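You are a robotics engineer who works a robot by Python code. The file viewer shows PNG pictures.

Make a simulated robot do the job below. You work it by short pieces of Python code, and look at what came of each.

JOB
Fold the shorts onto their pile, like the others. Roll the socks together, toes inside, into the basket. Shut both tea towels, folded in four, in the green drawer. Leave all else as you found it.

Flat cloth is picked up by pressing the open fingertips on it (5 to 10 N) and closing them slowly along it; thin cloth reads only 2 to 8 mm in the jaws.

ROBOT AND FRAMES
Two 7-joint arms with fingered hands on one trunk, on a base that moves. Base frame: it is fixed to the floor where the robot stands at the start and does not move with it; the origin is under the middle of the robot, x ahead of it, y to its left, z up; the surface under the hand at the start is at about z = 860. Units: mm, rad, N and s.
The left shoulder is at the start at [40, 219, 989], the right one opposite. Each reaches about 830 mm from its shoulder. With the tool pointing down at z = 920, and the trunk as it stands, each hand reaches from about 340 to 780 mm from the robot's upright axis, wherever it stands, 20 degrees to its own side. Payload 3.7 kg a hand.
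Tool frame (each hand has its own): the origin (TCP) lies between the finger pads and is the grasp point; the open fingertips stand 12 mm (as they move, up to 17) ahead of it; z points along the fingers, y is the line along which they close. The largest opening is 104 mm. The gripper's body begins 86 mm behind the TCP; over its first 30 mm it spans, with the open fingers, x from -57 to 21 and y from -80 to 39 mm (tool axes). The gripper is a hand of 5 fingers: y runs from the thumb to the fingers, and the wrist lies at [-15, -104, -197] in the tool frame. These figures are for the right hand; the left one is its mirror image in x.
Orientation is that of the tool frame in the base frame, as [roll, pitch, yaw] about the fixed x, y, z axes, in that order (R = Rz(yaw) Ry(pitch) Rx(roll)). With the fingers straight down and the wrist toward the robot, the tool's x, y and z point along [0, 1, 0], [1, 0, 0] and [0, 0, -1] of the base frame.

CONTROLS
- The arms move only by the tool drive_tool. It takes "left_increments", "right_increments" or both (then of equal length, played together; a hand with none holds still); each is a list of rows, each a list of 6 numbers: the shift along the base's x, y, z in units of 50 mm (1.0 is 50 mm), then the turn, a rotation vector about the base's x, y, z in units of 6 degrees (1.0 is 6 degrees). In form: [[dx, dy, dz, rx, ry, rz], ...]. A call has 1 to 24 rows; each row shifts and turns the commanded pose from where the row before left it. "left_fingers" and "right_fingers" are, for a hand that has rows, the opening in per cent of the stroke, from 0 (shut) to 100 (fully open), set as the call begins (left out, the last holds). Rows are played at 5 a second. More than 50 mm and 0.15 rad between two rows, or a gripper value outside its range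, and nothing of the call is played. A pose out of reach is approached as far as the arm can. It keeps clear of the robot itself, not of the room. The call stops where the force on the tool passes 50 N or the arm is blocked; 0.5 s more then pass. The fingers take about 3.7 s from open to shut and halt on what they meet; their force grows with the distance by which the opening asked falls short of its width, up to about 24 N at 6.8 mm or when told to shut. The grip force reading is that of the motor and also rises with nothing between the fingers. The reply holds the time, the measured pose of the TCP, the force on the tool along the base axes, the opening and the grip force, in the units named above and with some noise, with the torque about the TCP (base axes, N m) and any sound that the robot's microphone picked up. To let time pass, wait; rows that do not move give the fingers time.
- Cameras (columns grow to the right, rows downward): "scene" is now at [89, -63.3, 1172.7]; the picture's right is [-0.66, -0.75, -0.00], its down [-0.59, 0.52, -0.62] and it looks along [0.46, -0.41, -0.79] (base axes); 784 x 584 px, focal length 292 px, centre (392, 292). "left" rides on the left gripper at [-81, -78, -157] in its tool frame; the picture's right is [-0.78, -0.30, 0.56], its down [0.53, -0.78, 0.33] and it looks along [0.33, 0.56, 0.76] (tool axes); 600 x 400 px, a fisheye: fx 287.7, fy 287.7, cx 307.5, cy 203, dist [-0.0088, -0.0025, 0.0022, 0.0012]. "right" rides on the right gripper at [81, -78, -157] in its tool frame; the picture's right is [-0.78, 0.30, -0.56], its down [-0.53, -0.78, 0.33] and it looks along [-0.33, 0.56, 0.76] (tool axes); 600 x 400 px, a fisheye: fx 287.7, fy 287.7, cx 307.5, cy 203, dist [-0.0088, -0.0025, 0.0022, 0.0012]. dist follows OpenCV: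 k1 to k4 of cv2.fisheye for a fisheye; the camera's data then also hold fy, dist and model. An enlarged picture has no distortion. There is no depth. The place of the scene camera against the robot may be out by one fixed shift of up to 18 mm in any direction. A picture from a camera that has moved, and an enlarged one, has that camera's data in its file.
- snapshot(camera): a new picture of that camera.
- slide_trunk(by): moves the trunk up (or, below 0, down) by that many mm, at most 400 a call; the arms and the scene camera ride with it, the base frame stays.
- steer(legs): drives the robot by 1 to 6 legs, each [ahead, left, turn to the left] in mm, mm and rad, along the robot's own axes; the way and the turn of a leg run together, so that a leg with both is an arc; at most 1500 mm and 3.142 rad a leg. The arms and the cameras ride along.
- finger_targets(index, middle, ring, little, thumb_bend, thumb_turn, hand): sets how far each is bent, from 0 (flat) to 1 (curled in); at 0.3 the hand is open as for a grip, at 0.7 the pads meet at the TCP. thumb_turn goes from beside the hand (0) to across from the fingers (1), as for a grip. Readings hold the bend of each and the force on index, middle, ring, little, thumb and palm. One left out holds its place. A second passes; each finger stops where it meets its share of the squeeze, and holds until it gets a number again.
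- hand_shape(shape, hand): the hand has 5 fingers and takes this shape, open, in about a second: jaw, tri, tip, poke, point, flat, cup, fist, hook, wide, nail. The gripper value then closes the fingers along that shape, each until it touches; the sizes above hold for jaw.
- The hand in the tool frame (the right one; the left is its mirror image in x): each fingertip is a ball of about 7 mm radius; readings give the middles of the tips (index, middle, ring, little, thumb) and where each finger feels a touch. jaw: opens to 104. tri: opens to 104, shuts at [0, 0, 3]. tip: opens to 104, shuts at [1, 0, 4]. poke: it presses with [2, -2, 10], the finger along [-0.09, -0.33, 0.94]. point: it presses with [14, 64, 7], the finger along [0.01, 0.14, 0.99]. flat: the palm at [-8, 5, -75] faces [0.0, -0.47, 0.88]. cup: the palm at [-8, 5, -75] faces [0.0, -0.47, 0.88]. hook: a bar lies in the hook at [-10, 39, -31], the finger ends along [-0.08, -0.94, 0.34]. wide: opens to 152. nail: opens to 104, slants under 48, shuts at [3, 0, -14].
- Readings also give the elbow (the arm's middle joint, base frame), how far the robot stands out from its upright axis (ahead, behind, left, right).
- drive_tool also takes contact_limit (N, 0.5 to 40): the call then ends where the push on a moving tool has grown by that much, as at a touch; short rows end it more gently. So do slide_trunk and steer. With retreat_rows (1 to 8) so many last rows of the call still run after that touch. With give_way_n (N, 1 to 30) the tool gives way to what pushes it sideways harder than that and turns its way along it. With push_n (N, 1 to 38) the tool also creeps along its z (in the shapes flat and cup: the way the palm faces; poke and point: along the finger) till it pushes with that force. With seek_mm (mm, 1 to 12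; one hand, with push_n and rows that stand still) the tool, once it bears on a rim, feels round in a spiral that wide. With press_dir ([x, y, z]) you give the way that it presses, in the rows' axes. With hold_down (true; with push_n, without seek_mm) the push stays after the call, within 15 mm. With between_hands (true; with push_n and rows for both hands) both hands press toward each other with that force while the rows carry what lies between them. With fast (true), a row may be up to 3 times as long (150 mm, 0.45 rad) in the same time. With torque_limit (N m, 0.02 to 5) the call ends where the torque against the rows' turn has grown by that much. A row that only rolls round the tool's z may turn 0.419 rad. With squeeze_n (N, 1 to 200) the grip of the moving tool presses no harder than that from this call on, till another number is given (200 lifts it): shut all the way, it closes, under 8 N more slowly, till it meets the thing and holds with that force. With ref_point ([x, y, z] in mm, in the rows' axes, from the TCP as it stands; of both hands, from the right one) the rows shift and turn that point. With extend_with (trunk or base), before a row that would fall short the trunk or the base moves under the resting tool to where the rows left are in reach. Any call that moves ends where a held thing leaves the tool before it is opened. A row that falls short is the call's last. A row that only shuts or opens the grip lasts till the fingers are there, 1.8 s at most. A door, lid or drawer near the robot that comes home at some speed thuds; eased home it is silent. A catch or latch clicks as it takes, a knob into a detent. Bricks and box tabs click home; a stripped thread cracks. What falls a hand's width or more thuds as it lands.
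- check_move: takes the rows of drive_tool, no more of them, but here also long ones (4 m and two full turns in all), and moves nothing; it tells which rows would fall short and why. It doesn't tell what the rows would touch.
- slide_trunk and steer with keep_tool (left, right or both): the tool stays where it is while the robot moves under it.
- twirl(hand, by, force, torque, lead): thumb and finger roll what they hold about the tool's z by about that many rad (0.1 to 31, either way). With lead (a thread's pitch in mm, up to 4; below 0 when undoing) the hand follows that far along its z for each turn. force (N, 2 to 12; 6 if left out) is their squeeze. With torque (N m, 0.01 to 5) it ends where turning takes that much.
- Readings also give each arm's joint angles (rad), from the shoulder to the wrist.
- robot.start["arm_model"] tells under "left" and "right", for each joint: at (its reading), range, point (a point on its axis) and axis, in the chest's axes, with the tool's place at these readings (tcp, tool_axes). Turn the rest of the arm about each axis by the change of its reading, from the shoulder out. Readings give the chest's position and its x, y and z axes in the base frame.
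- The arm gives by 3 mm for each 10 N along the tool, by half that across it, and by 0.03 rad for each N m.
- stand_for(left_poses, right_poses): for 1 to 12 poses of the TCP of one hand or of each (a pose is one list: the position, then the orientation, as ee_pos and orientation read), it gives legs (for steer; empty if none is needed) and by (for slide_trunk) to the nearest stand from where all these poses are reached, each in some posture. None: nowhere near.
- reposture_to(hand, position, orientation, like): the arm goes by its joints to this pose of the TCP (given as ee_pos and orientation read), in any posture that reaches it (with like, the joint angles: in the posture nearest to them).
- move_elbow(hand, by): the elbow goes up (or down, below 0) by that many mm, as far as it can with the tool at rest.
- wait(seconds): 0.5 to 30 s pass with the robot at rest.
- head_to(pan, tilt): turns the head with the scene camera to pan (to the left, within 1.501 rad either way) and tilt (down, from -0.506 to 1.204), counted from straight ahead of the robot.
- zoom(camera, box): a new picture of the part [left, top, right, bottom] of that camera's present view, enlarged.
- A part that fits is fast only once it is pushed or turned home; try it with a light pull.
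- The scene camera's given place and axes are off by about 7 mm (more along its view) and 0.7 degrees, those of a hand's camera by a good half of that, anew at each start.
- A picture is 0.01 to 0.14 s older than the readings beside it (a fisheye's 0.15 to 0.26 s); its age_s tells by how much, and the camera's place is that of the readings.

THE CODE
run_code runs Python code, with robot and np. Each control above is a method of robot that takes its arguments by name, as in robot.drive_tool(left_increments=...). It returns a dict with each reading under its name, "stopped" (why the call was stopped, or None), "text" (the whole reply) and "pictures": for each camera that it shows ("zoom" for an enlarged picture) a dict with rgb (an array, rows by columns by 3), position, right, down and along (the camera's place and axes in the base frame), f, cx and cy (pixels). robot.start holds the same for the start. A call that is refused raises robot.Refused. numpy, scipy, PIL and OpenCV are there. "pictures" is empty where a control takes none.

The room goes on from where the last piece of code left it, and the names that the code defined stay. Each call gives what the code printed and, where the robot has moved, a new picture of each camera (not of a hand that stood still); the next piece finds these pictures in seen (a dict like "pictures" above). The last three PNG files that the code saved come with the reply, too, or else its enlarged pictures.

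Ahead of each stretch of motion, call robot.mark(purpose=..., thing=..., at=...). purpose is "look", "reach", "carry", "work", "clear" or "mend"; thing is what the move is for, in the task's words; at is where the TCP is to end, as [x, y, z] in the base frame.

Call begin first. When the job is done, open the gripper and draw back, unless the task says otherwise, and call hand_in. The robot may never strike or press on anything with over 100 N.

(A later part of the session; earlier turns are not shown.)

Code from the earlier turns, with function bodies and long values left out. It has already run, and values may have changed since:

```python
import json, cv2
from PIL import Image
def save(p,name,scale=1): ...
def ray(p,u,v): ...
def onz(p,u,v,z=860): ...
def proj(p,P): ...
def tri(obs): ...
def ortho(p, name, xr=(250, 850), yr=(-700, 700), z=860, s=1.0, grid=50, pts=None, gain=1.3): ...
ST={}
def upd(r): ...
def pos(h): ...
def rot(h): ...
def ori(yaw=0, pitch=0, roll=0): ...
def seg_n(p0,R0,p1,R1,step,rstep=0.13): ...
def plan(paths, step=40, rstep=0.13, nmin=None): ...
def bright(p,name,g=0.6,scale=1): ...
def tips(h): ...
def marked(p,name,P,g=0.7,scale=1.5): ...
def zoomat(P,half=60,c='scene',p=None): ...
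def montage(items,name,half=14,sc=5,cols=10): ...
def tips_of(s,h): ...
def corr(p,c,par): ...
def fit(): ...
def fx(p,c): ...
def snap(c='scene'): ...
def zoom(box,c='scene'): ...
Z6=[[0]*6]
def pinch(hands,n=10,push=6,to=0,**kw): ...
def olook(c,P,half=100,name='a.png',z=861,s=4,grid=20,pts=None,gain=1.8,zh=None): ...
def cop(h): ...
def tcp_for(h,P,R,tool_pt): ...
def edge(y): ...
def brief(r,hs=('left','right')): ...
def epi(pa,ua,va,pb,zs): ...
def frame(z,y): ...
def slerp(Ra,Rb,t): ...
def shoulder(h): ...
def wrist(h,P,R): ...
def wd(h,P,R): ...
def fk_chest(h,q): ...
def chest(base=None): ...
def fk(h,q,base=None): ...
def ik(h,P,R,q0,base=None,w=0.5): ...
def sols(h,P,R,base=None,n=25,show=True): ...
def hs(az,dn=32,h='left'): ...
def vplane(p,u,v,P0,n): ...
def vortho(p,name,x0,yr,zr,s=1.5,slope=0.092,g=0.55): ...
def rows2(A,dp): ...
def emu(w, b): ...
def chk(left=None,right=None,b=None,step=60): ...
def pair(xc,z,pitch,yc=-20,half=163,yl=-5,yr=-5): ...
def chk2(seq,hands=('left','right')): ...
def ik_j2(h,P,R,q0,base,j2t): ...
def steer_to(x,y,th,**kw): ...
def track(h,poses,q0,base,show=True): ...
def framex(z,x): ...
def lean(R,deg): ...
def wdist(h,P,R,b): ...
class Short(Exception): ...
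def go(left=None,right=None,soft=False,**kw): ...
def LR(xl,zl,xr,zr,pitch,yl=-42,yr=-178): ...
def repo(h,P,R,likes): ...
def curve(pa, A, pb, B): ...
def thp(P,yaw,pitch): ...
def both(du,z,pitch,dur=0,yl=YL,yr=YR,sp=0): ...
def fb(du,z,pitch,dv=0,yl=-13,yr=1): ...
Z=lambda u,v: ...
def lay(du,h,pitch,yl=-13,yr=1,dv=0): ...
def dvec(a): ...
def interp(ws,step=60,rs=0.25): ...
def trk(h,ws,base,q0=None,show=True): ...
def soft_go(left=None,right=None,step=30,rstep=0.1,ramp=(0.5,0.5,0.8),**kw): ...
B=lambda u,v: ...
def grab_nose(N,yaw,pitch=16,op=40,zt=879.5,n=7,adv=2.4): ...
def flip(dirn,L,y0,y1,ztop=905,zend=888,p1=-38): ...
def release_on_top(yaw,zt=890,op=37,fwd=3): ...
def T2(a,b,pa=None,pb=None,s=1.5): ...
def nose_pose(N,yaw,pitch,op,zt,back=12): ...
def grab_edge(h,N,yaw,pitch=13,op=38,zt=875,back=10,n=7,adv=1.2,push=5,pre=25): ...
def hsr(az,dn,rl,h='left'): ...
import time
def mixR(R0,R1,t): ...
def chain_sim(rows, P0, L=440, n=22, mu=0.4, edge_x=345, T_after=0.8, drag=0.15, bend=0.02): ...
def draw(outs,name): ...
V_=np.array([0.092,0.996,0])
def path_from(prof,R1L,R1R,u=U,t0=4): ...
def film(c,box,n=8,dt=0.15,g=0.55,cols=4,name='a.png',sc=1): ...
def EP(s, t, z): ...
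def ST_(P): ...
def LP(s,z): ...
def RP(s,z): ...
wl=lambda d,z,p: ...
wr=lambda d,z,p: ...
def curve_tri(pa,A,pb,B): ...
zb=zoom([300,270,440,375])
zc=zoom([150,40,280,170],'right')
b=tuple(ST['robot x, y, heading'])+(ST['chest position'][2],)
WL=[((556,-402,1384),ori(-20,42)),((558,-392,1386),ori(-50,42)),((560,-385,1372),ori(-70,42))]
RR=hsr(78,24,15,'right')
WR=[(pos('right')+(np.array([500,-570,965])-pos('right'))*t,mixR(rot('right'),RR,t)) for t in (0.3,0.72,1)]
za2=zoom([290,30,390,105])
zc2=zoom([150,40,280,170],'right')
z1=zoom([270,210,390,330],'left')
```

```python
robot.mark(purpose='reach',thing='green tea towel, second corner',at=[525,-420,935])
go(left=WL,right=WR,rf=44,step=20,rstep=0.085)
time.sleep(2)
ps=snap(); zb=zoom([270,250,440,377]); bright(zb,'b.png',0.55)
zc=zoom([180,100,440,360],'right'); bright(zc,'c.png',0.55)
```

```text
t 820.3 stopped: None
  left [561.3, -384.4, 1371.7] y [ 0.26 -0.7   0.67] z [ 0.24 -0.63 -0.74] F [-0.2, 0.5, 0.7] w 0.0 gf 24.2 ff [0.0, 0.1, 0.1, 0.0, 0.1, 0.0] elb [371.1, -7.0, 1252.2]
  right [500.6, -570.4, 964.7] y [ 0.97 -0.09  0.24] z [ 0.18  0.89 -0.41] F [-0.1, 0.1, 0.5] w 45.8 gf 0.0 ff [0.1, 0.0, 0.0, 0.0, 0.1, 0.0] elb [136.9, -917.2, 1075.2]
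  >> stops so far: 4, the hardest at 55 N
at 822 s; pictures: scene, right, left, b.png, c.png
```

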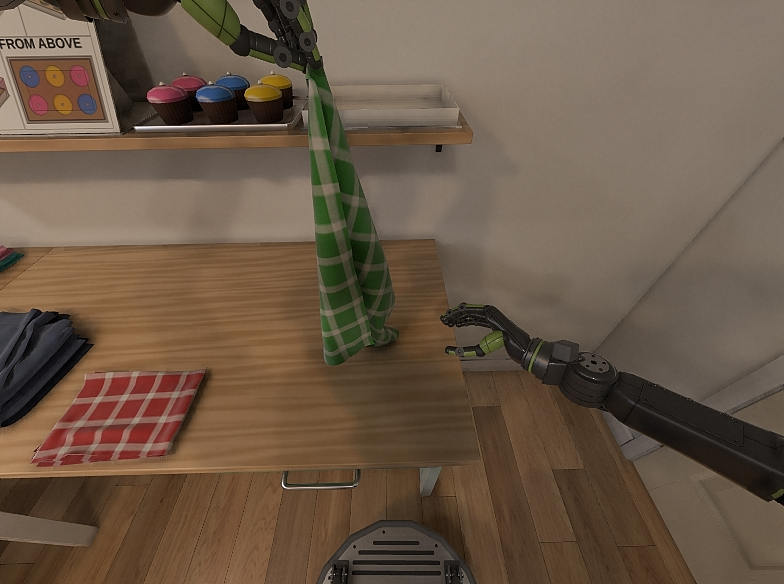

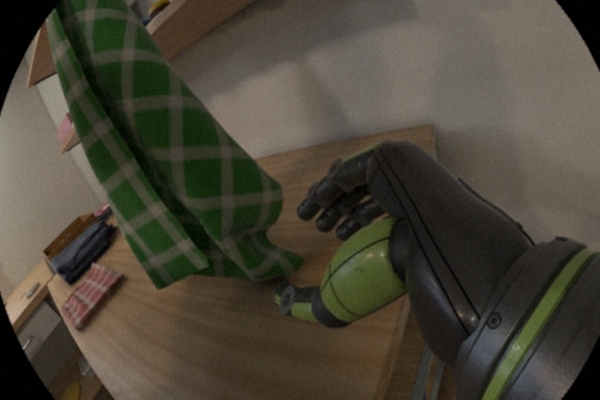

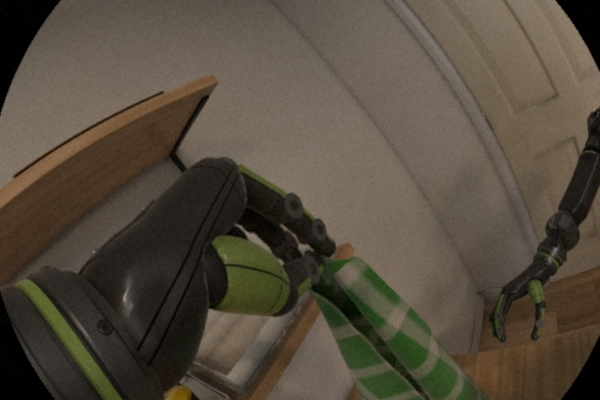

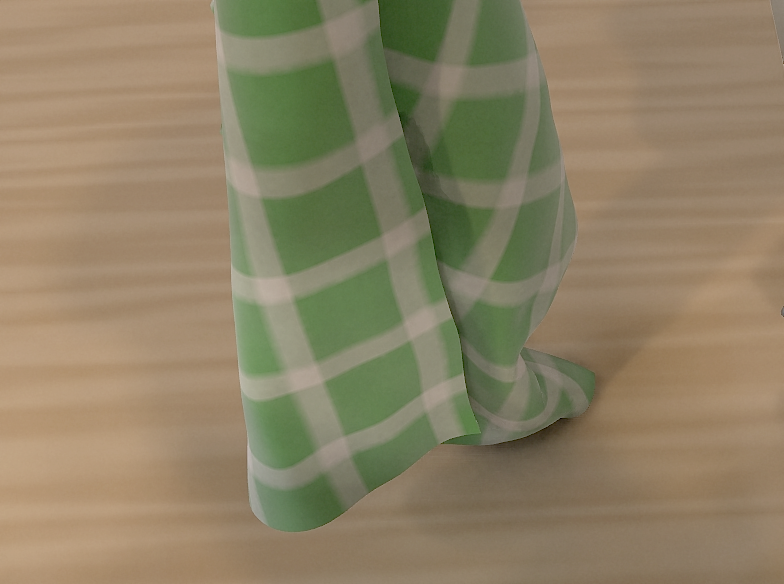

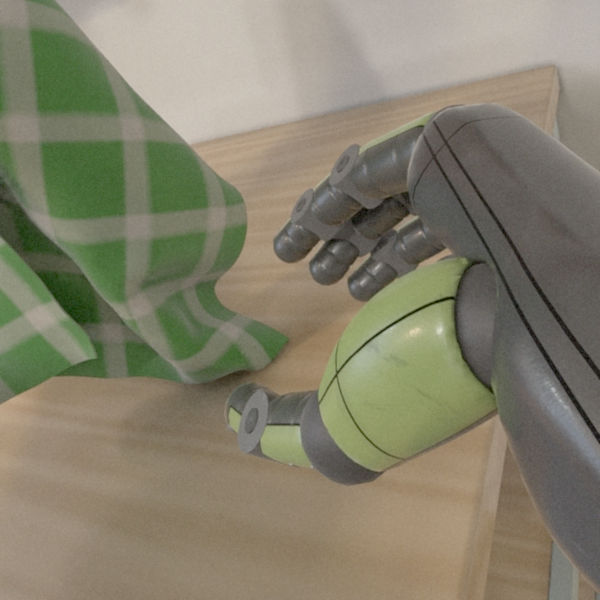

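```python
time.sleep(2)
zb=zoom([310,280,420,362]); bright(zb,'b.png',0.55)
zc=zoom([135,160,305,330],'right'); bright(zc,'c.png',0.55)
```

```text
at 822 s; pictures: b.png, c.png
```

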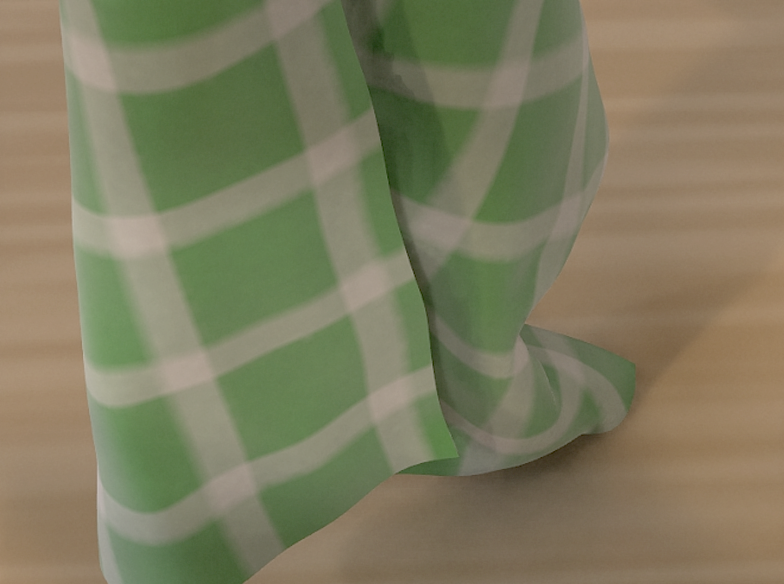

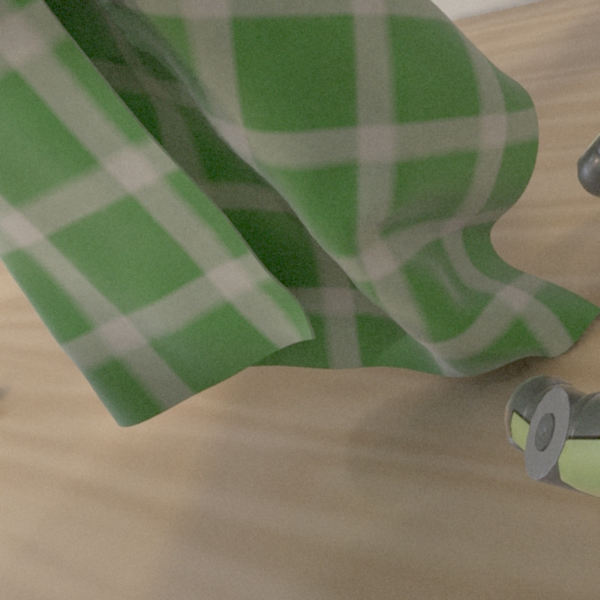

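```python
for n,a,c in [('corner',(459,457),(314,338)),('x11',(392,405),(231,278)),('x12',(365,287),(130,168)),('x13',(333,157),(22,40)),('x21',(228,484),(118,335)),('hem s1',(432,379),(258,266)),('short@1',(408,466),(282,346)),('short@2',(270,560),(180,403)),('behind1',(445,232),(232,140)),('behind2',(505,362),(378,258)),('behind3',(565,215),(490,130))]:
    print(n,tri([(zb,*a),(zc,*c)]))
```

```text
corner (array([ 522.6, -428.9,  925.5]), array([0.1, 0.1]))
x11 (array([ 521.8, -412.4,  956.1]), array([0.9, 0.9]))
x12 (array([ 522.3, -409.4, 1006.1]), array([0.3, 0.3]))
x13 (array([ 524.6, -406.1, 1053.3]), array([0.4, 0.4]))
x21 (array([ 502.2, -367.9,  953. ]), array([0.7, 0.7]))
hem s1 (array([ 526.8, -423.5,  957.5]), array([0.2, 0.2]))
short@1 (array([ 520.3, -414.4,  925.4]), array([0.9, 0.9]))
short@2 (array([ 498. , -375.1,  920.7]), array([0.7, 0.7]))
behind1 (array([ 543.9, -430.6,  998.1]), array([0.3, 0.3]))
behind2 (array([ 550.5, -444.9,  933.4]), array([2., 2.]))
behind3 (array([ 603.7, -470.4,  941.5]), array([7.8, 7.8]))
at 822 s; pictures: none, as the robot has not moved
```

```python
RR=hsr(72,22,12,'right'); G=np.array([513,-411,946.])
robot.mark(purpose='reach',thing='green tea towel, second corner',at=G.tolist())
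go(right=[((510,-505,954),mixR(rot('right'),RR,0.7)),((517,-462,948),RR),((516.5,-445,947),RR)],rf=33,step=22,quiet=True)
go(right=[(G,RR)],step=9)
print(tips('right').round())
zb=zoom([310,280,420,362]); bright(zb,'b.png',0.55)
zc=zoom([200,160,370,330],'right'); bright(zc,'c.png',0.55)
```

```text
t 826.3 stopped: None
  right [512.7, -410.5, 946.4] y [ 0.96 -0.23  0.19] z [ 0.28  0.88 -0.38] F [0.0, 0.1, 0.5] w 34.1 gf 0.0 ff [0.0, 0.0, 0.1, 0.1, 0.1, 0.1] elb [233.9, -831.8, 1023.1]
  >> stops so far: 4, the hardest at 55 N
[[ 536. -410.  954.]
 [ 537. -417.  940.]
 [ 538. -427.  927.]
 [ 539. -444.  917.]
 [ 490. -402.  940.]]
at 827 s; pictures: scene, right, b.png, c.png
```

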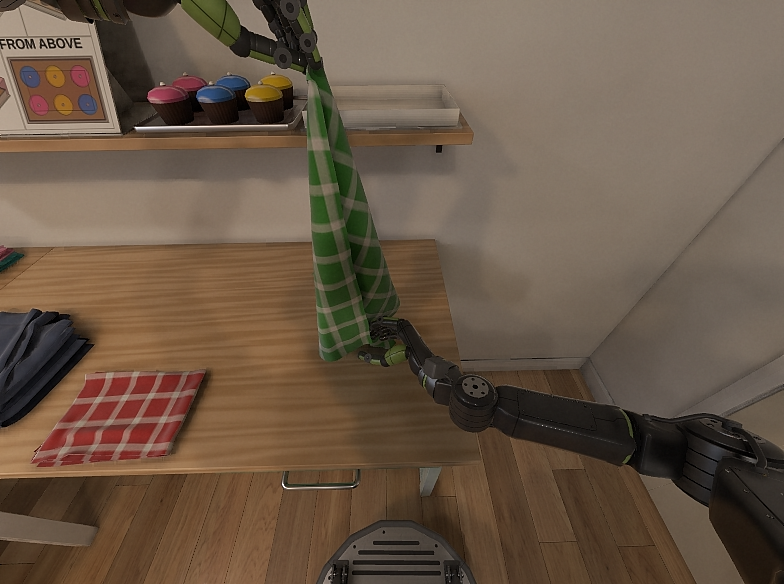

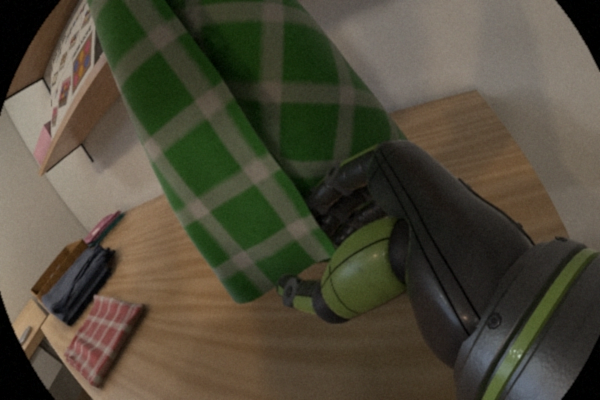

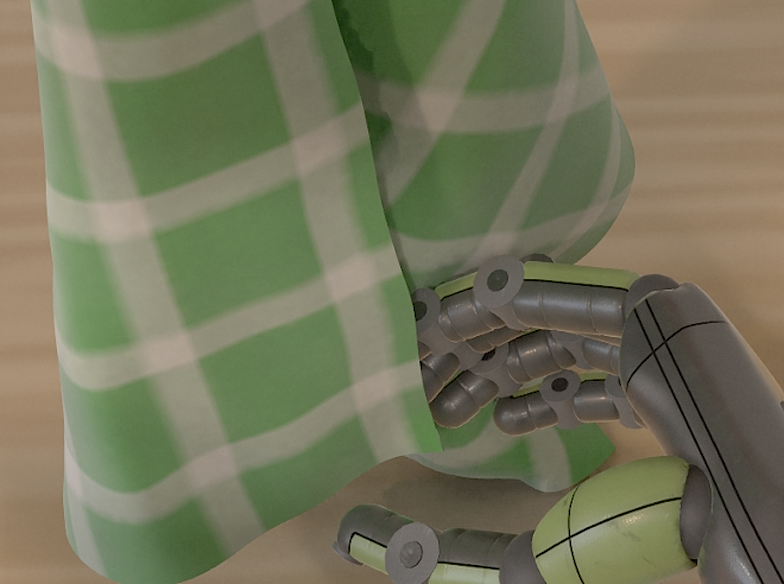

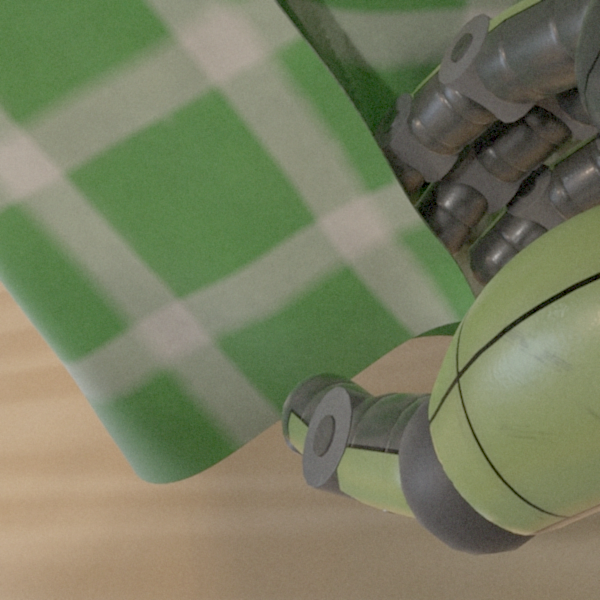

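```python
time.sleep(2)
zb=zoom([310,280,420,362]); bright(zb,'b.png',0.55)
zc=zoom([200,160,370,330],'right'); 
im=(255*(zc['rgb']/255.)**0.55).astype(np.uint8).copy()
u,v=proj(zc,pos('right')+rot('right').apply([0,0,3.5]))[0]; cv2.circle(im,(int(u),int(v)),5,(255,0,0),2); Image.fromarray(im).save('c.png')
```

```text
at 827 s; pictures: b.png, c.png
```

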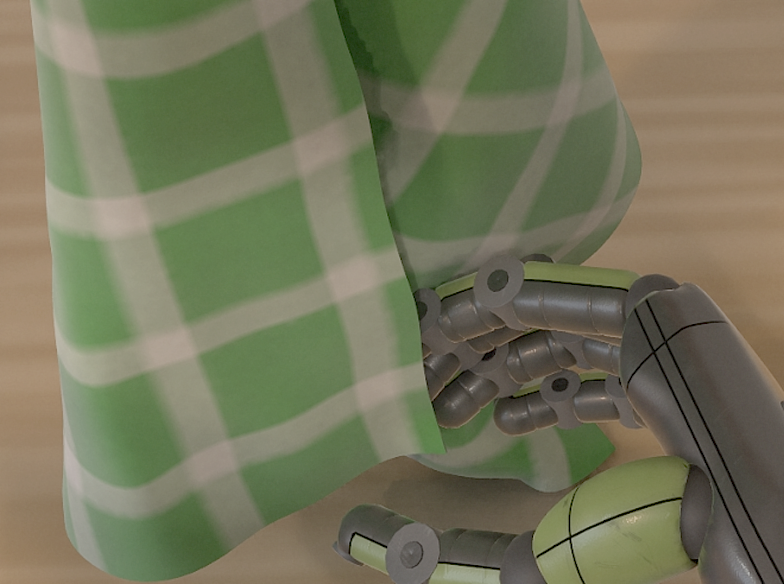

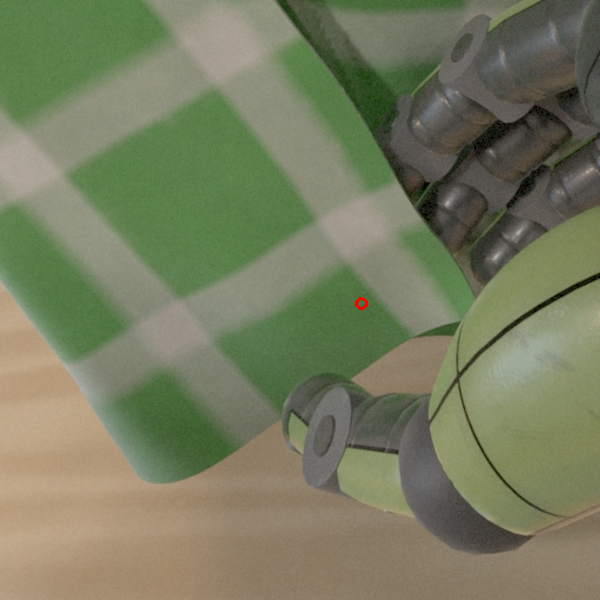

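```python
for n,a,c in [('x11',(372,404),(360,230)),('x12',(352,281),(222,45)),('x21',(210,473),(175,330)),('hem s1',(424,378),(412,203)),('short@1',(388,459),(436,327))]:
    print(n,tri([(zb,*a),(zc,*c)]))
print(pos('right')+rot('right').apply([0,0,3.5]))
```

```text
x11 (array([ 527.1, -406.8,  952. ]), array([1.5, 1.5]))
x12 (array([ 526.5, -405.3, 1004.2]), array([0.1, 0.1]))
x21 (array([ 511.2, -362.3,  949.7]), array([1., 1.]))
hem s1 (array([ 530.3, -420.7,  954.8]), array([0.1, 0.1]))
short@1 (array([ 532.2, -408. ,  915.5]), array([0.2, 0.2]))
[ 513.68283222 -407.4094522   945.0837344 ]
at 827 s; pictures: none, as the robot has not moved
```

```python
robot.mark(purpose='work',thing='pinch green tea towel, second corner',at=[514,-404,943])
dP=np.array([514,-404,943])-pos('right')
r=upd(robot.drive_tool(right_increments=[list(dP/50/3)+[0,0,0]]*3+Z6*7,right_fingers=0)); brief(r,('right',)); print(ST['right_fingertips'])
zb=zoom([310,280,420,362]); bright(zb,'b.png',0.55)
zc=zoom([200,160,370,330],'right'); bright(zc,'c.png',0.55)
```

```text
t 829.0 stopped: None
  right [514.0, -404.3, 943.3] y [ 0.96 -0.23  0.19] z [ 0.28  0.88 -0.38] F [-0.2, 0.3, 1.1] w 0.0 gf 24.2 ff [0.1, 0.0, 0.0, 0.0, 0.0, 0.2] elb [236.1, -827.2, 1020.0]
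  >> left_mean force: [-0.11, 0.36, 0.45]
  >> right_mean force: [-0.01, -0.03, 0.64]
  >> stops so far: 4, the hardest at 55 N
[[8.2, 3.8, 4.8], [-6.9, 0.6, 3.9], [-26.8, -0.3, 0.1], [-42.2, 2.4, -13.3], [1.7, -6.0, 3.0]]
at 829 s; pictures: scene, right, b.png, c.png
```

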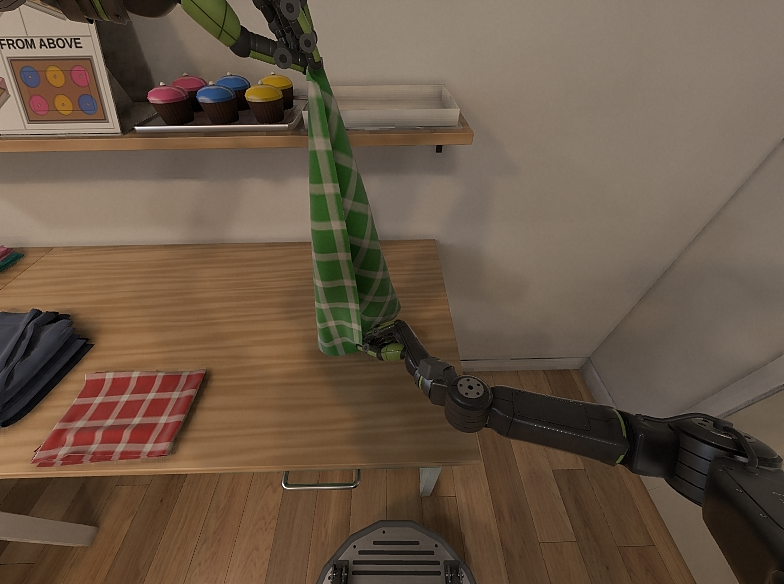

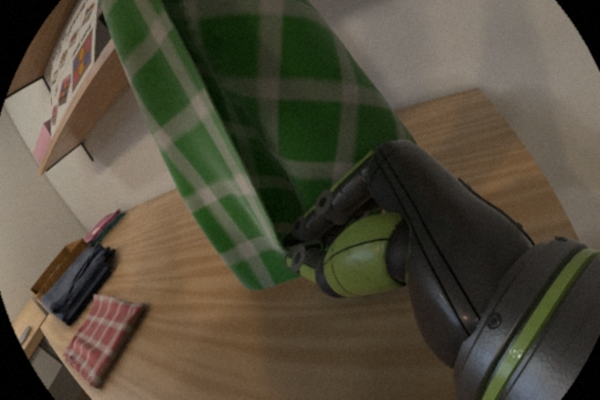

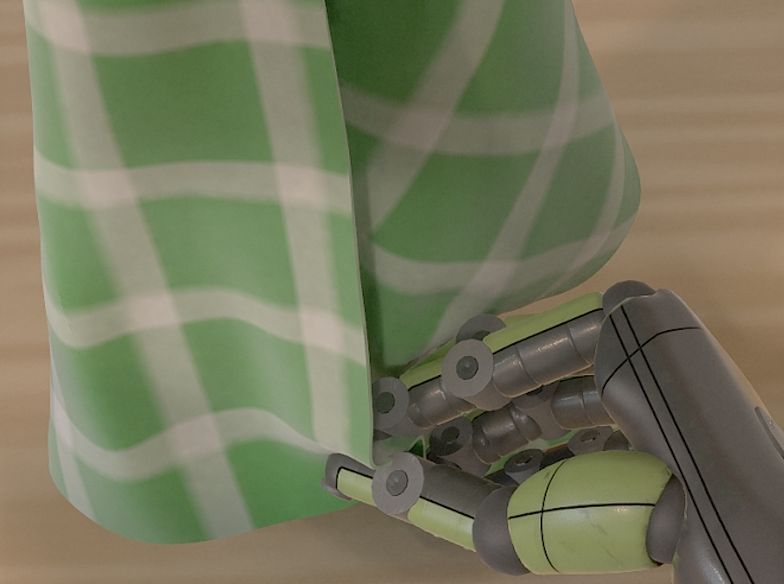

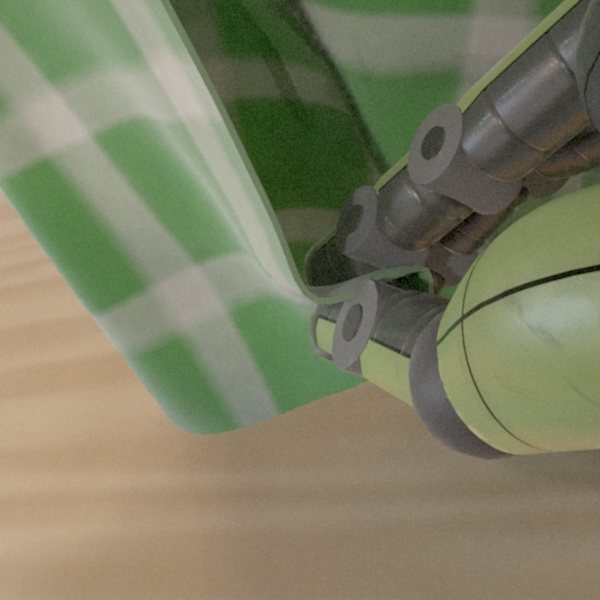

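```python
print(pos('left'),pos('right'),ST['robot x, y, heading'],ST['t'])
b=tuple(ST['robot x, y, heading'])+(ST['chest position'][2],)
C=np.array([505,-470,1235.])
RL=ori(-18,32); RRf=ori(10,32)
L0,R0=rot('left'),rot('right')
WL=[((560,-378,1368),mixR(L0,RL,0.12)),((552,-345,1350),mixR(L0,RL,0.4)),((538,-300,1300),mixR(L0,RL,0.72)),(C+V_*207,RL)]
WR=[((490,-425,985),mixR(R0,RRf,0.08)),((465,-505,1070),mixR(R0,RRf,0.35)),((468,-605,1165),mixR(R0,RRf,0.7)),(C-V_*207,RRf)]
for l,r_ in zip(WL,WR): print(np.linalg.norm(np.array(l[0])-r_[0]).round())
trk('left',[(pos('left'),rot('left'))]+WL,b)
trk('right',[(pos('right'),rot('right'))]+WR,b)
chk(left=WL,right=WR)
```

```text
[ 561.4 -384.1 1371.3] [ 514.  -404.3  943.3] [58.7, -418.6, -0.118] 829.0
392.0
334.0
341.0
414.0
l [ 561. -384. 1371.] [ 1.54  0.75 -0.71  1.65  1.83 -1.05 -0.14] err 0 marg 0.86 elb [ 388.  -26. 1227.]
l [ 560 -378 1368] [ 1.54  0.78 -0.7   1.74  1.7  -1.05  0.03] err 0 marg 0.77 elb [ 383.  -18. 1228.]
l [ 552 -345 1350] [ 1.63  0.95 -0.82  1.94  1.5  -1.04  0.37] err 0 marg 0.58 elb [ 348.   21. 1243.]
l [ 538 -300 1300] [ 1.7   1.14 -0.98  2.19  1.26 -1.11  0.74] err 0 marg 0.32 elb [ 302.   58. 1249.]
l [ 524. -264. 1235.] [ 1.71  1.24 -1.14  2.41  1.01 -1.25  1.06] err 0 marg 0.1 elb [ 275.   76. 1243.]
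r [ 514. -404.  943.] [ 0.91  0.62 -1.63  1.94  2.53  0.65 -0.31] err 0 marg 0.34 elb [ 265. -830. 1055.]
r [ 490 -425  985] [ 1.13  0.71 -1.78  2.15  2.68  0.81 -0.4 ] err 0 marg 0.18 elb [ 276. -856. 1108.]
r [ 465 -505 1070] [ 2.11  0.71 -2.52  2.47  2.86  0.96 -0.18] err 0 marg 0.0 elb [ 270. -860. 1335.]
r [ 468 -605 1165] [ 2.36  1.19 -2.57  2.51  2.86  0.69 -0.76] err 75 marg 0.0 elb [ 139. -939. 1300.]
r [ 486. -676. 1235.] [ 2.5   1.34 -2.57  2.44  2.86  0.65 -1.16] err 128 marg 0.0 elb [  99. -950. 1278.]
None right hand would fall short: row 3, 4 (row 3: joint 3, 4, 5 at its end (1 is at the shoulder); short by 127.0 mm and 0.367 rad; another posture of the arm reaches the last pose; with extend_with the r
at 830 s; pictures: scene
```

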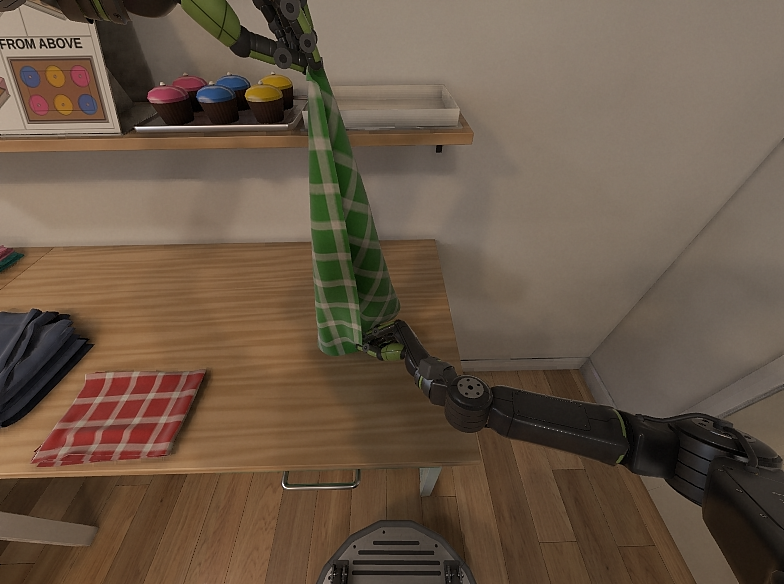

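```python
C=np.array([535,-474,1232.])
cands={
 'a':[((505,-470,968),hsr(76,24,12,'right')),((500,-570,1000),hsr(76,30,14,'right')),((505,-640,1090),mixR(hsr(76,30,14,'right'),RRf,0.45)),(C-V_*207,RRf)],
 'b':[((505,-470,968),hsr(80,28,12,'right')),((500,-570,1000),hsr(84,38,14,'right')),((505,-640,1090),mixR(hsr(84,38,14,'right'),RRf,0.45)),(C-V_*207,RRf)],
 'c':[((505,-470,975),hsr(74,34,12,'right')),((500,-570,1020),hsr(74,48,14,'right')),((505,-640,1110),mixR(hsr(74,48,14,'right'),RRf,0.45)),(C-V_*207,RRf)],
 'd':[((505,-470,975),hsr(74,28,20,'right')),((500,-570,1020),hsr(72,38,30,'right')),((505,-640,1110),mixR(hsr(72,38,30,'right'),RRf,0.45)),(C-V_*207,RRf)],
}
print(ST['right_joint angles'])
for k,W in cands.items():
    print(k); trk('right',[(pos('right'),rot('right'))]+W,b)
    rows=plan({'right':W},40,0.13,None)
    c=robot.check_move(right_increments=rows['right']); print(len(rows['right']),c['text'].split('\n')[0][:250])
```

```text
[0.73, 0.611, -1.412, 1.95, 2.621, 0.578, -0.553]
a
r [ 514. -404.  943.] [ 0.91  0.62 -1.63  1.94  2.53  0.65 -0.31] err 0 marg 0.34 elb [ 265. -830. 1055.]
r [ 505 -470  968] [ 1.15  0.84 -1.81  2.04  2.44  0.53 -0.1 ] err 0 marg 0.37 elb [ 249. -884. 1123.]
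r [ 500 -570 1000] [ 1.39  1.14 -1.93  2.1   2.34  0.28  0.03] err 0 marg 0.41 elb [ 185. -934. 1187.]
r [ 505 -640 1090] [ 2.27  1.21 -2.57  2.23  2.86  0.29 -0.59] err 22 marg 0.0 elb [ 142. -942. 1287.]
r [ 516. -680. 1232.] [ 2.53  1.25 -2.57  2.25  2.86  0.42 -1.03] err 116 marg 0.0 elb [ 114. -943. 1302.]
14 right hand would fall short: row 9, 10, 11, 12, 13, 14 (row 9: joint 3, 5 at its end (1 is at the shoulder); short by 29.0 mm and 0.122 rad; another posture of the arm reaches the last pose; with extend_with the robot looks for a place from which the
b
r [ 514. -404.  943.] [ 0.91  0.62 -1.63  1.94  2.53  0.65 -0.31] err 0 marg 0.34 elb [ 265. -830. 1055.]
r [ 505 -470  968] [ 1.3   0.82 -1.94  2.03  2.47  0.47 -0.08] err 0 marg 0.34 elb [ 264. -883. 1153.]
r [ 500 -570 1000] [ 1.68  1.07 -2.17  2.05  2.22  0.13  0.16] err 0 marg 0.39 elb [ 205. -927. 1227.]
r [ 505 -640 1090] [ 2.28  1.18 -2.57  2.17  2.86  0.17 -0.63] err 33 marg 0.0 elb [ 149. -938. 1294.]
r [ 516. -680. 1232.] [ 2.53  1.25 -2.57  2.25  2.86  0.42 -1.03] err 116 marg 0.0 elb [ 114. -943. 1302.]
13 right hand would fall short: row 8, 9, 10, 11, 12, 13 (row 8: joint 3, 5 at its end (1 is at the shoulder); short by 18.0 mm and 0.07 rad; another posture of the arm reaches the last pose; with extend_with the robot looks for a place from which the r
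c
r [ 514. -404.  943.] [ 0.91  0.62 -1.63  1.94  2.53  0.65 -0.31] err 0 marg 0.34 elb [ 265. -830. 1055.]
r [ 505 -470  975] [ 1.46  0.77 -2.07  2.13  2.78  0.69 -0.27] err 0 marg 0.09 elb [ 285. -872. 1184.]
r [ 500 -570 1020] [ 2.09  0.88 -2.57  2.22  2.86  0.45 -0.23] err 8 marg 0.0 elb [ 233. -897. 1311.]
r [ 505 -640 1110] [ 2.28  1.17 -2.57  2.25  2.86  0.36 -0.66] err 65 marg 0.0 elb [ 149. -938. 1295.]
r [ 516. -680. 1232.] [ 2.53  1.25 -2.57  2.25  2.86  0.42 -1.03] err 116 marg 0.0 elb [ 114. -943. 1302.]
12 right hand would fall short: row 5, 6, 7, 8, 9, 10, 11, 12 (row 5: joint 3, 5 at its end (1 is at the shoulder); short by 13.0 mm and 0.035 rad; another posture of the arm reaches the last pose; with extend_with the robot looks for a place from which
d
r [ 514. -404.  943.] [ 0.91  0.62 -1.63  1.94  2.53  0.65 -0.31] err 0 marg 0.34 elb [ 265. -830. 1055.]
r [ 505 -470  975] [ 1.17  0.84 -1.81  2.06  2.45  0.54 -0.24] err 0 marg 0.37 elb [ 251. -885. 1128.]
r [ 500 -570 1020] [ 1.53  1.14 -2.01  2.14  2.39  0.27 -0.24] err 0 marg 0.37 elb [ 186. -935. 1207.]
r [ 505 -640 1110] [ 2.32  1.22 -2.57  2.24  2.86  0.27 -0.72] err 27 marg 0.0 elb [ 137. -942. 1291.]
r [ 516. -680. 1232.] [ 2.53  1.25 -2.57  2.25  2.86  0.42 -1.03] err 116 marg 0.0 elb [ 114. -943. 1302.]
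12 right hand would fall short: row 8, 9, 10, 11, 12 (row 8: joint 3, 5 at its end (1 is at the shoulder); short by 35.0 mm and 0.105 rad; another posture of the arm reaches the last pose; with extend_with the robot looks for a place from which the rows
at 830 s; pictures: scene
```

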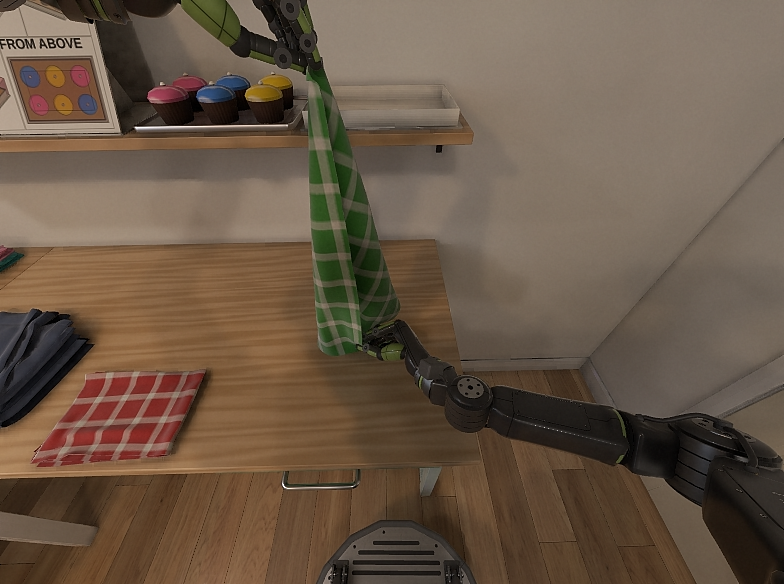

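```python
import itertools
res=[]
for az,dn,rl,y2 in itertools.product((88,98),(22,32),(20,40),(-570,-610)):
    R2=hsr(az,dn,rl,'right')
    for az3,dn3 in ((90,55),(75,55)):
        R3=hsr(az3,dn3,55,'right')
        W=[((505,-475,968),mixR(rot('right'),R2,0.45)),((505,y2,1005),R2),((510,-650,1110),R3),(C-V_*207,RRf)]
        rows=plan({'right':W},45,0.14,None)
        if len(rows['right'])>24: continue
        c=robot.check_move(right_increments=rows['right']); ok='every row' in c['text']
        print(az,dn,rl,y2,az3,dn3,len(rows['right']),ok, '' if ok else c['text'].split('\n')[0][28:110])
        if ok: res.append(W)
```

```text
88 22 20 -570 90 55 19 True 
88 22 20 -570 75 55 17 True 
88 22 20 -610 90 55 20 True 
88 22 20 -610 75 55 18 True 
88 22 40 -570 90 55 18 True 
88 22 40 -570 75 55 17 True 
88 22 40 -610 90 55 19 True 
88 22 40 -610 75 55 18 True 
88 32 20 -570 90 55 18 True 
88 32 20 -570 75 55 16 True 
88 32 20 -610 90 55 19 True 
88 32 20 -610 75 55 17 True 
88 32 40 -570 90 55 17 True 
88 32 40 -570 75 55 16 True 
88 32 40 -610 90 55 18 True 
88 32 40 -610 75 55 17 True 
98 22 20 -570 90 55 18 True 
98 22 20 -570 75 55 17 True 
98 22 20 -610 90 55 19 True 
98 22 20 -610 75 55 18 True 
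98 22 40 -570 90 55 19 True 
98 22 40 -570 75 55 18 True 
98 22 40 -610 90 55 19 True 
98 22 40 -610 75 55 18 True 
98 32 20 -570 90 55 17 True 
98 32 20 -570 75 55 16 True 
98 32 20 -610 90 55 18 True 
98 32 20 -610 75 55 17 True 
98 32 40 -570 90 55 18 True 
98 32 40 -570 75 55 17 True 
98 32 40 -610 90 55 18 True 
98 32 40 -610 75 55 17 True
at 830 s; pictures: scene
```

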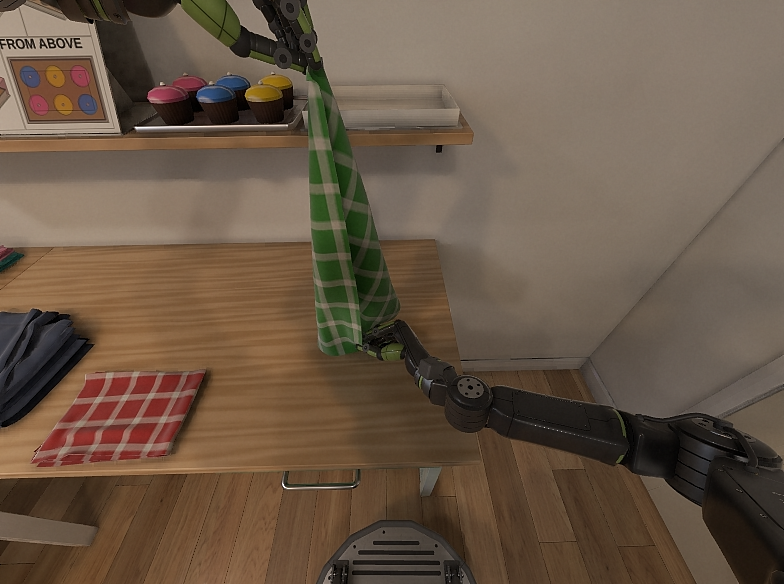

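```python
R2=hsr(92,26,30,'right'); R3=hsr(80,55,55,'right'); L0=rot('left')
robot.mark(purpose='work',thing='spread the green tea towel',at=(C-V_*207).round().tolist())
go(left=[((560,-382,1350),mixR(L0,RL,0.15)),((557,-368,1318),mixR(L0,RL,0.4))],right=[((495,-475,968),mixR(rot('right'),R2,0.45)),((500,-590,1008),R2)],step=26,rstep=0.11,quiet=True)
print(ST['right_joint angles'],ST['right_elbow'],ST['right_ft_force'])
if ST['right_joint angles'][5]<-0.05:
    go(left=[((555,-315,1275),mixR(L0,RL,0.72)),(C+V_*207,RL)],right=[((508,-650,1115),R3),(C-V_*207,RRf)],step=22,rstep=0.1)
    print(ST['right_joint angles'])
time.sleep(1.5)
ps=snap(); bright(ps,'a.png',0.65,1.3)
```

```text
[0.469, 0.941, -0.684, 1.738, 2.475, -0.648, -0.602] [147.1, -899.9, 1050.2] [0.0, 0.4, 0.6]
t 835.7 stopped: None
  left [554.4, -267.5, 1231.7] y [ 0.81 -0.26  0.53] z [ 0.5  -0.16 -0.85] F [0.6, -0.4, 0.4] w 0.0 gf 24.0 ff [0.0, 0.0, 0.0, 0.0, 0.0, 0.0] elb [287.9, 66.0, 1239.9]
  right [516.4, -679.6, 1232.6] y [0.83 0.15 0.53] z [ 0.52  0.09 -0.85] F [0.1, 0.5, 0.2] w 0.0 gf 23.6 ff [0.1, 0.1, 0.0, 0.0, 0.0, 0.0] elb [179.9, -940.1, 1204.9]
  >> stops so far: 4, the hardest at 55 N
[1.386, 1.159, -0.834, 2.265, 1.021, -1.19, 0.817]
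at 837 s; pictures: scene, right, left, a.png
```

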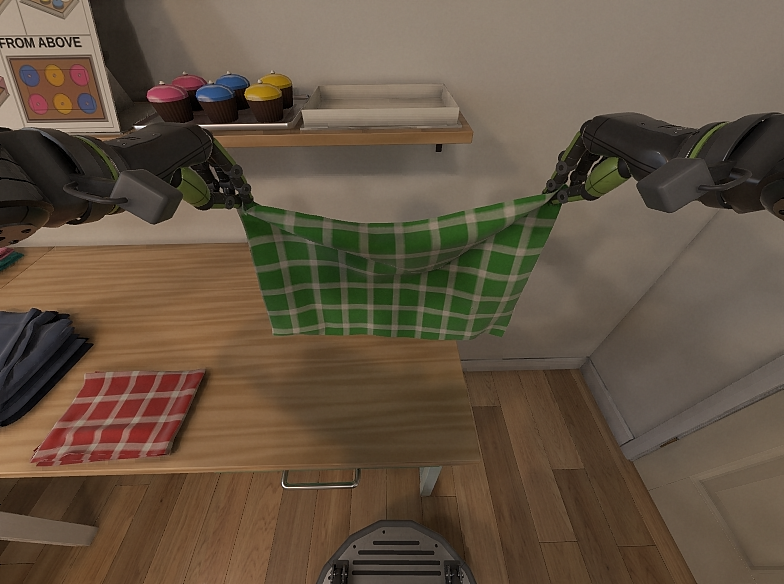

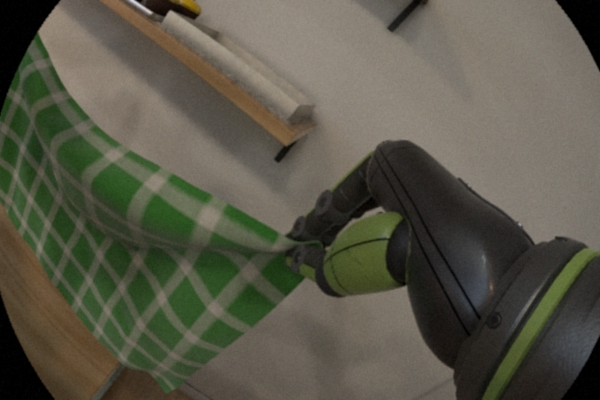

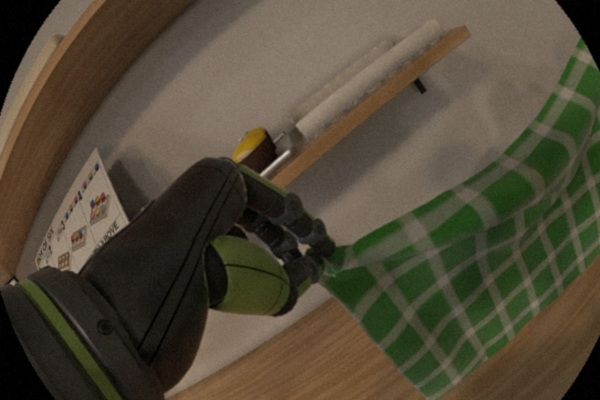

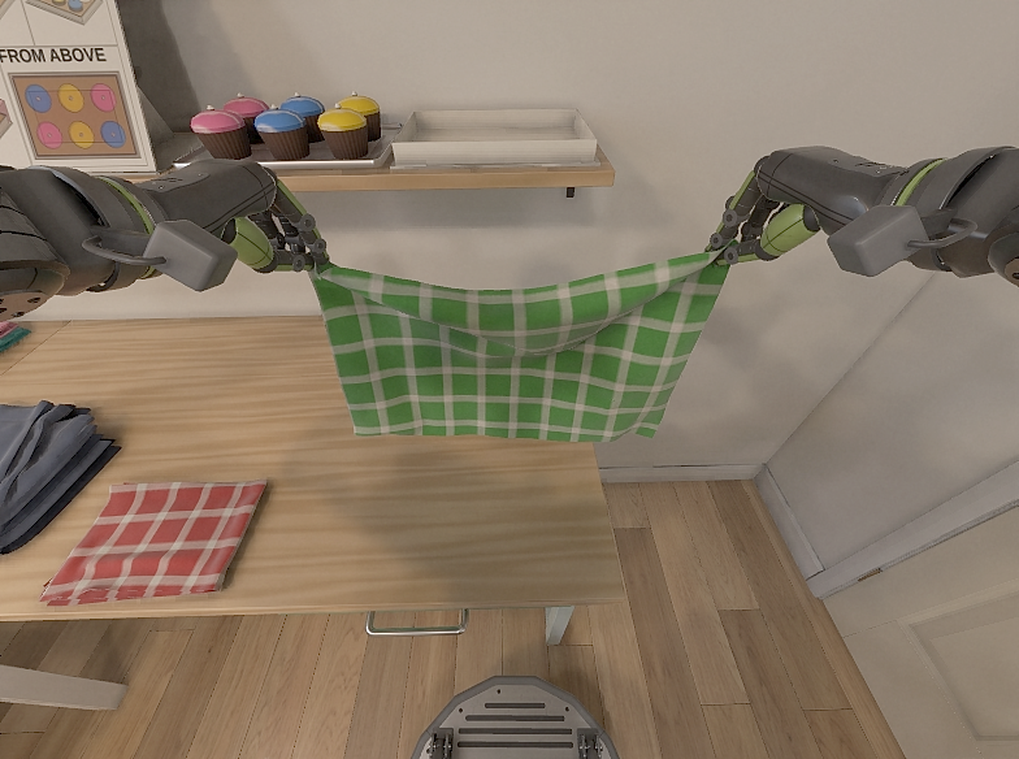

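```python
def sep(): return float(np.linalg.norm(pos('left')-pos('right')))
def tens(): return round(float((np.array(ST['right_ft_force'])-np.array(ST['left_ft_force']))@V_/2),2)
print(sep(),tens())
robot.mark(purpose='work',thing='spread the green tea towel',at=(C-V_*216).round().tolist())
go(left=[(C+V_*215.5,RL)],right=[(C-V_*215.5,RRf)],step=3,quiet=True); print(sep(),tens(),ST['left_ft_force'],ST['right_ft_force'])
time.sleep(1)
za=zoom([215,165,335,255]); bright(za,'a.png',0.55)
zb=zoom([470,160,590,250]); bright(zb,'b.png',0.55)
zc=zoom([230,150,580,410]); bright(zc,'c.png',0.55)
```

```text
413.8492720786156 0.43
431.3125780683888 0.53 [0.5, -0.3, -0.1] [0.1, 0.8, 0.1]
at 839 s; pictures: scene, right, left, a.png, b.png, c.png
```

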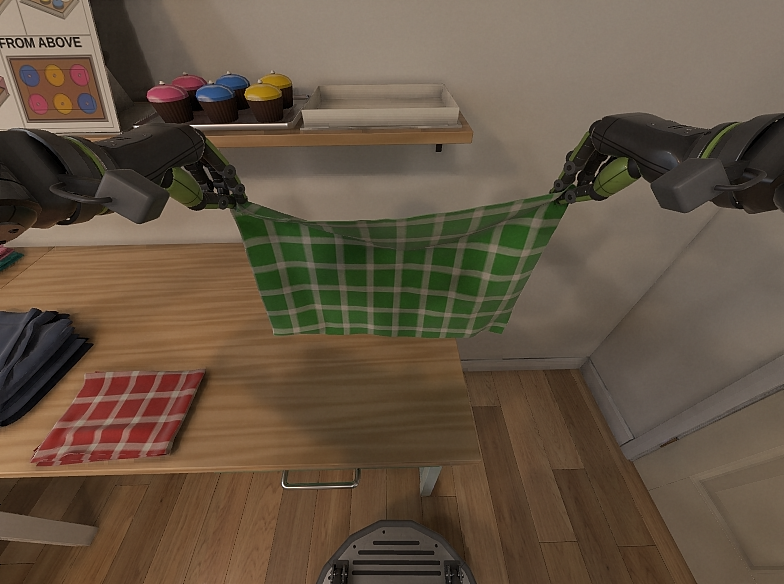

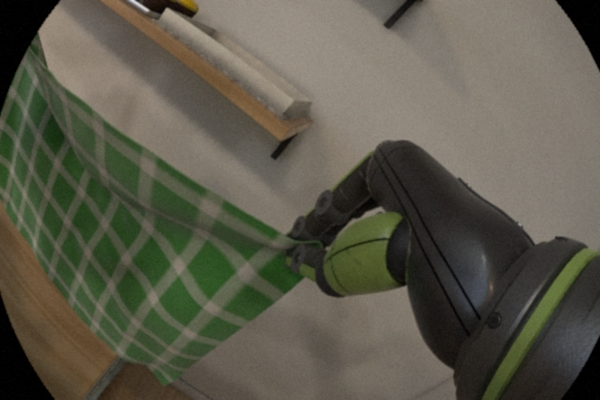

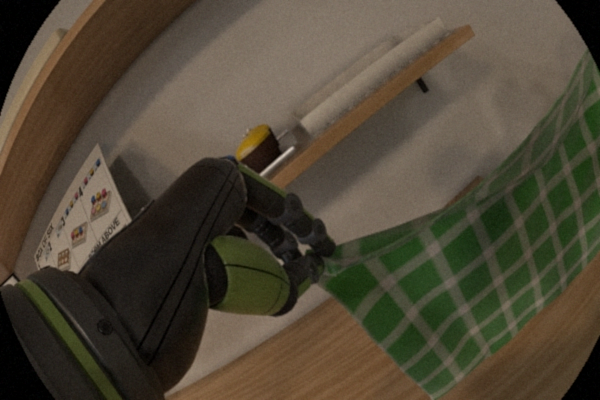

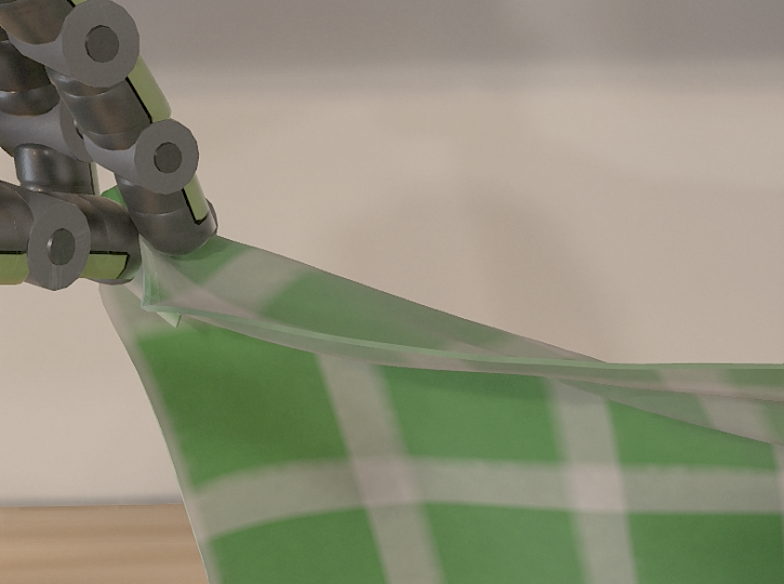

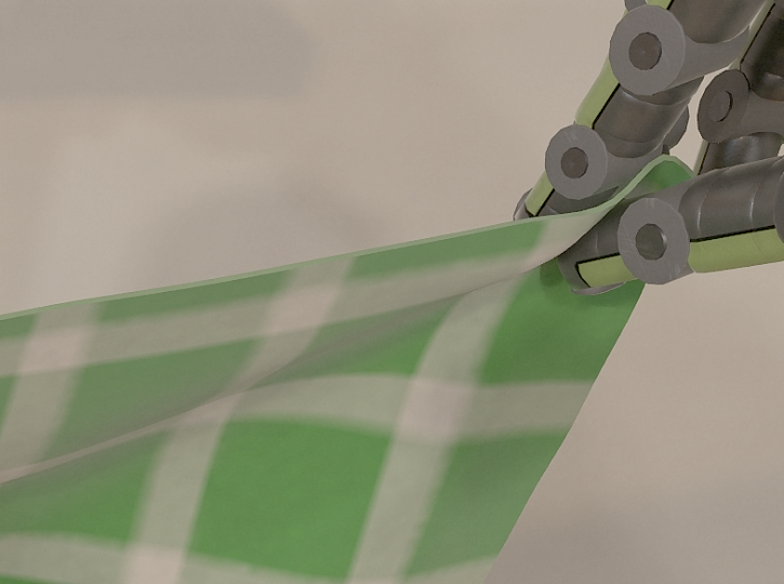

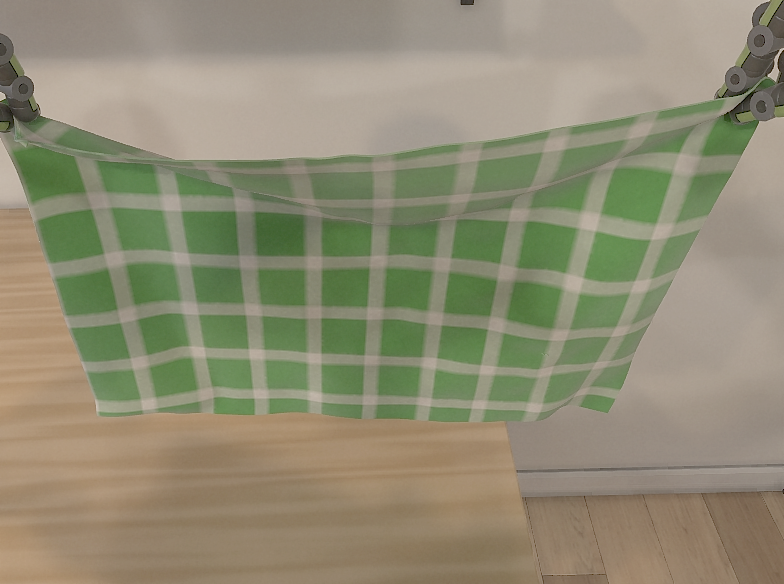

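```python
hw=219.5
go(left=[(C+V_*hw,RL)],right=[(C-V_*hw,RRf)],step=2,quiet=True); print(sep(),tens(),ST['left_ft_force'],ST['right_ft_force'])
while tens()<1.3 and hw<224:
    hw+=1.5; go(left=[(C+V_*hw,RL)],right=[(C-V_*hw,RRf)],step=2,quiet=True); print(sep(),tens(),ST['left_ft_force'],ST['right_ft_force'])
za=zoom([205,165,325,255]); bright(za,'a.png',0.55)
z1=zoom([270,210,390,330],'left'); bright(z1,'b.png',0.5)
zc=zoom([230,150,580,410]); bright(zc,'c.png',0.55)
```

```text
439.06356031900435 0.62 [0.6, -0.4, 0.1] [0.1, 0.9, 0.1]
441.19150037143737 0.99 [0.4, -0.8, 0.2] [0.3, 1.2, 0.3]
444.6411924237339 2.5 [0.2, -2.4, 0.2] [0.5, 2.6, 0.2]
at 843 s; pictures: scene, right, left, a.png, b.png, c.png
```

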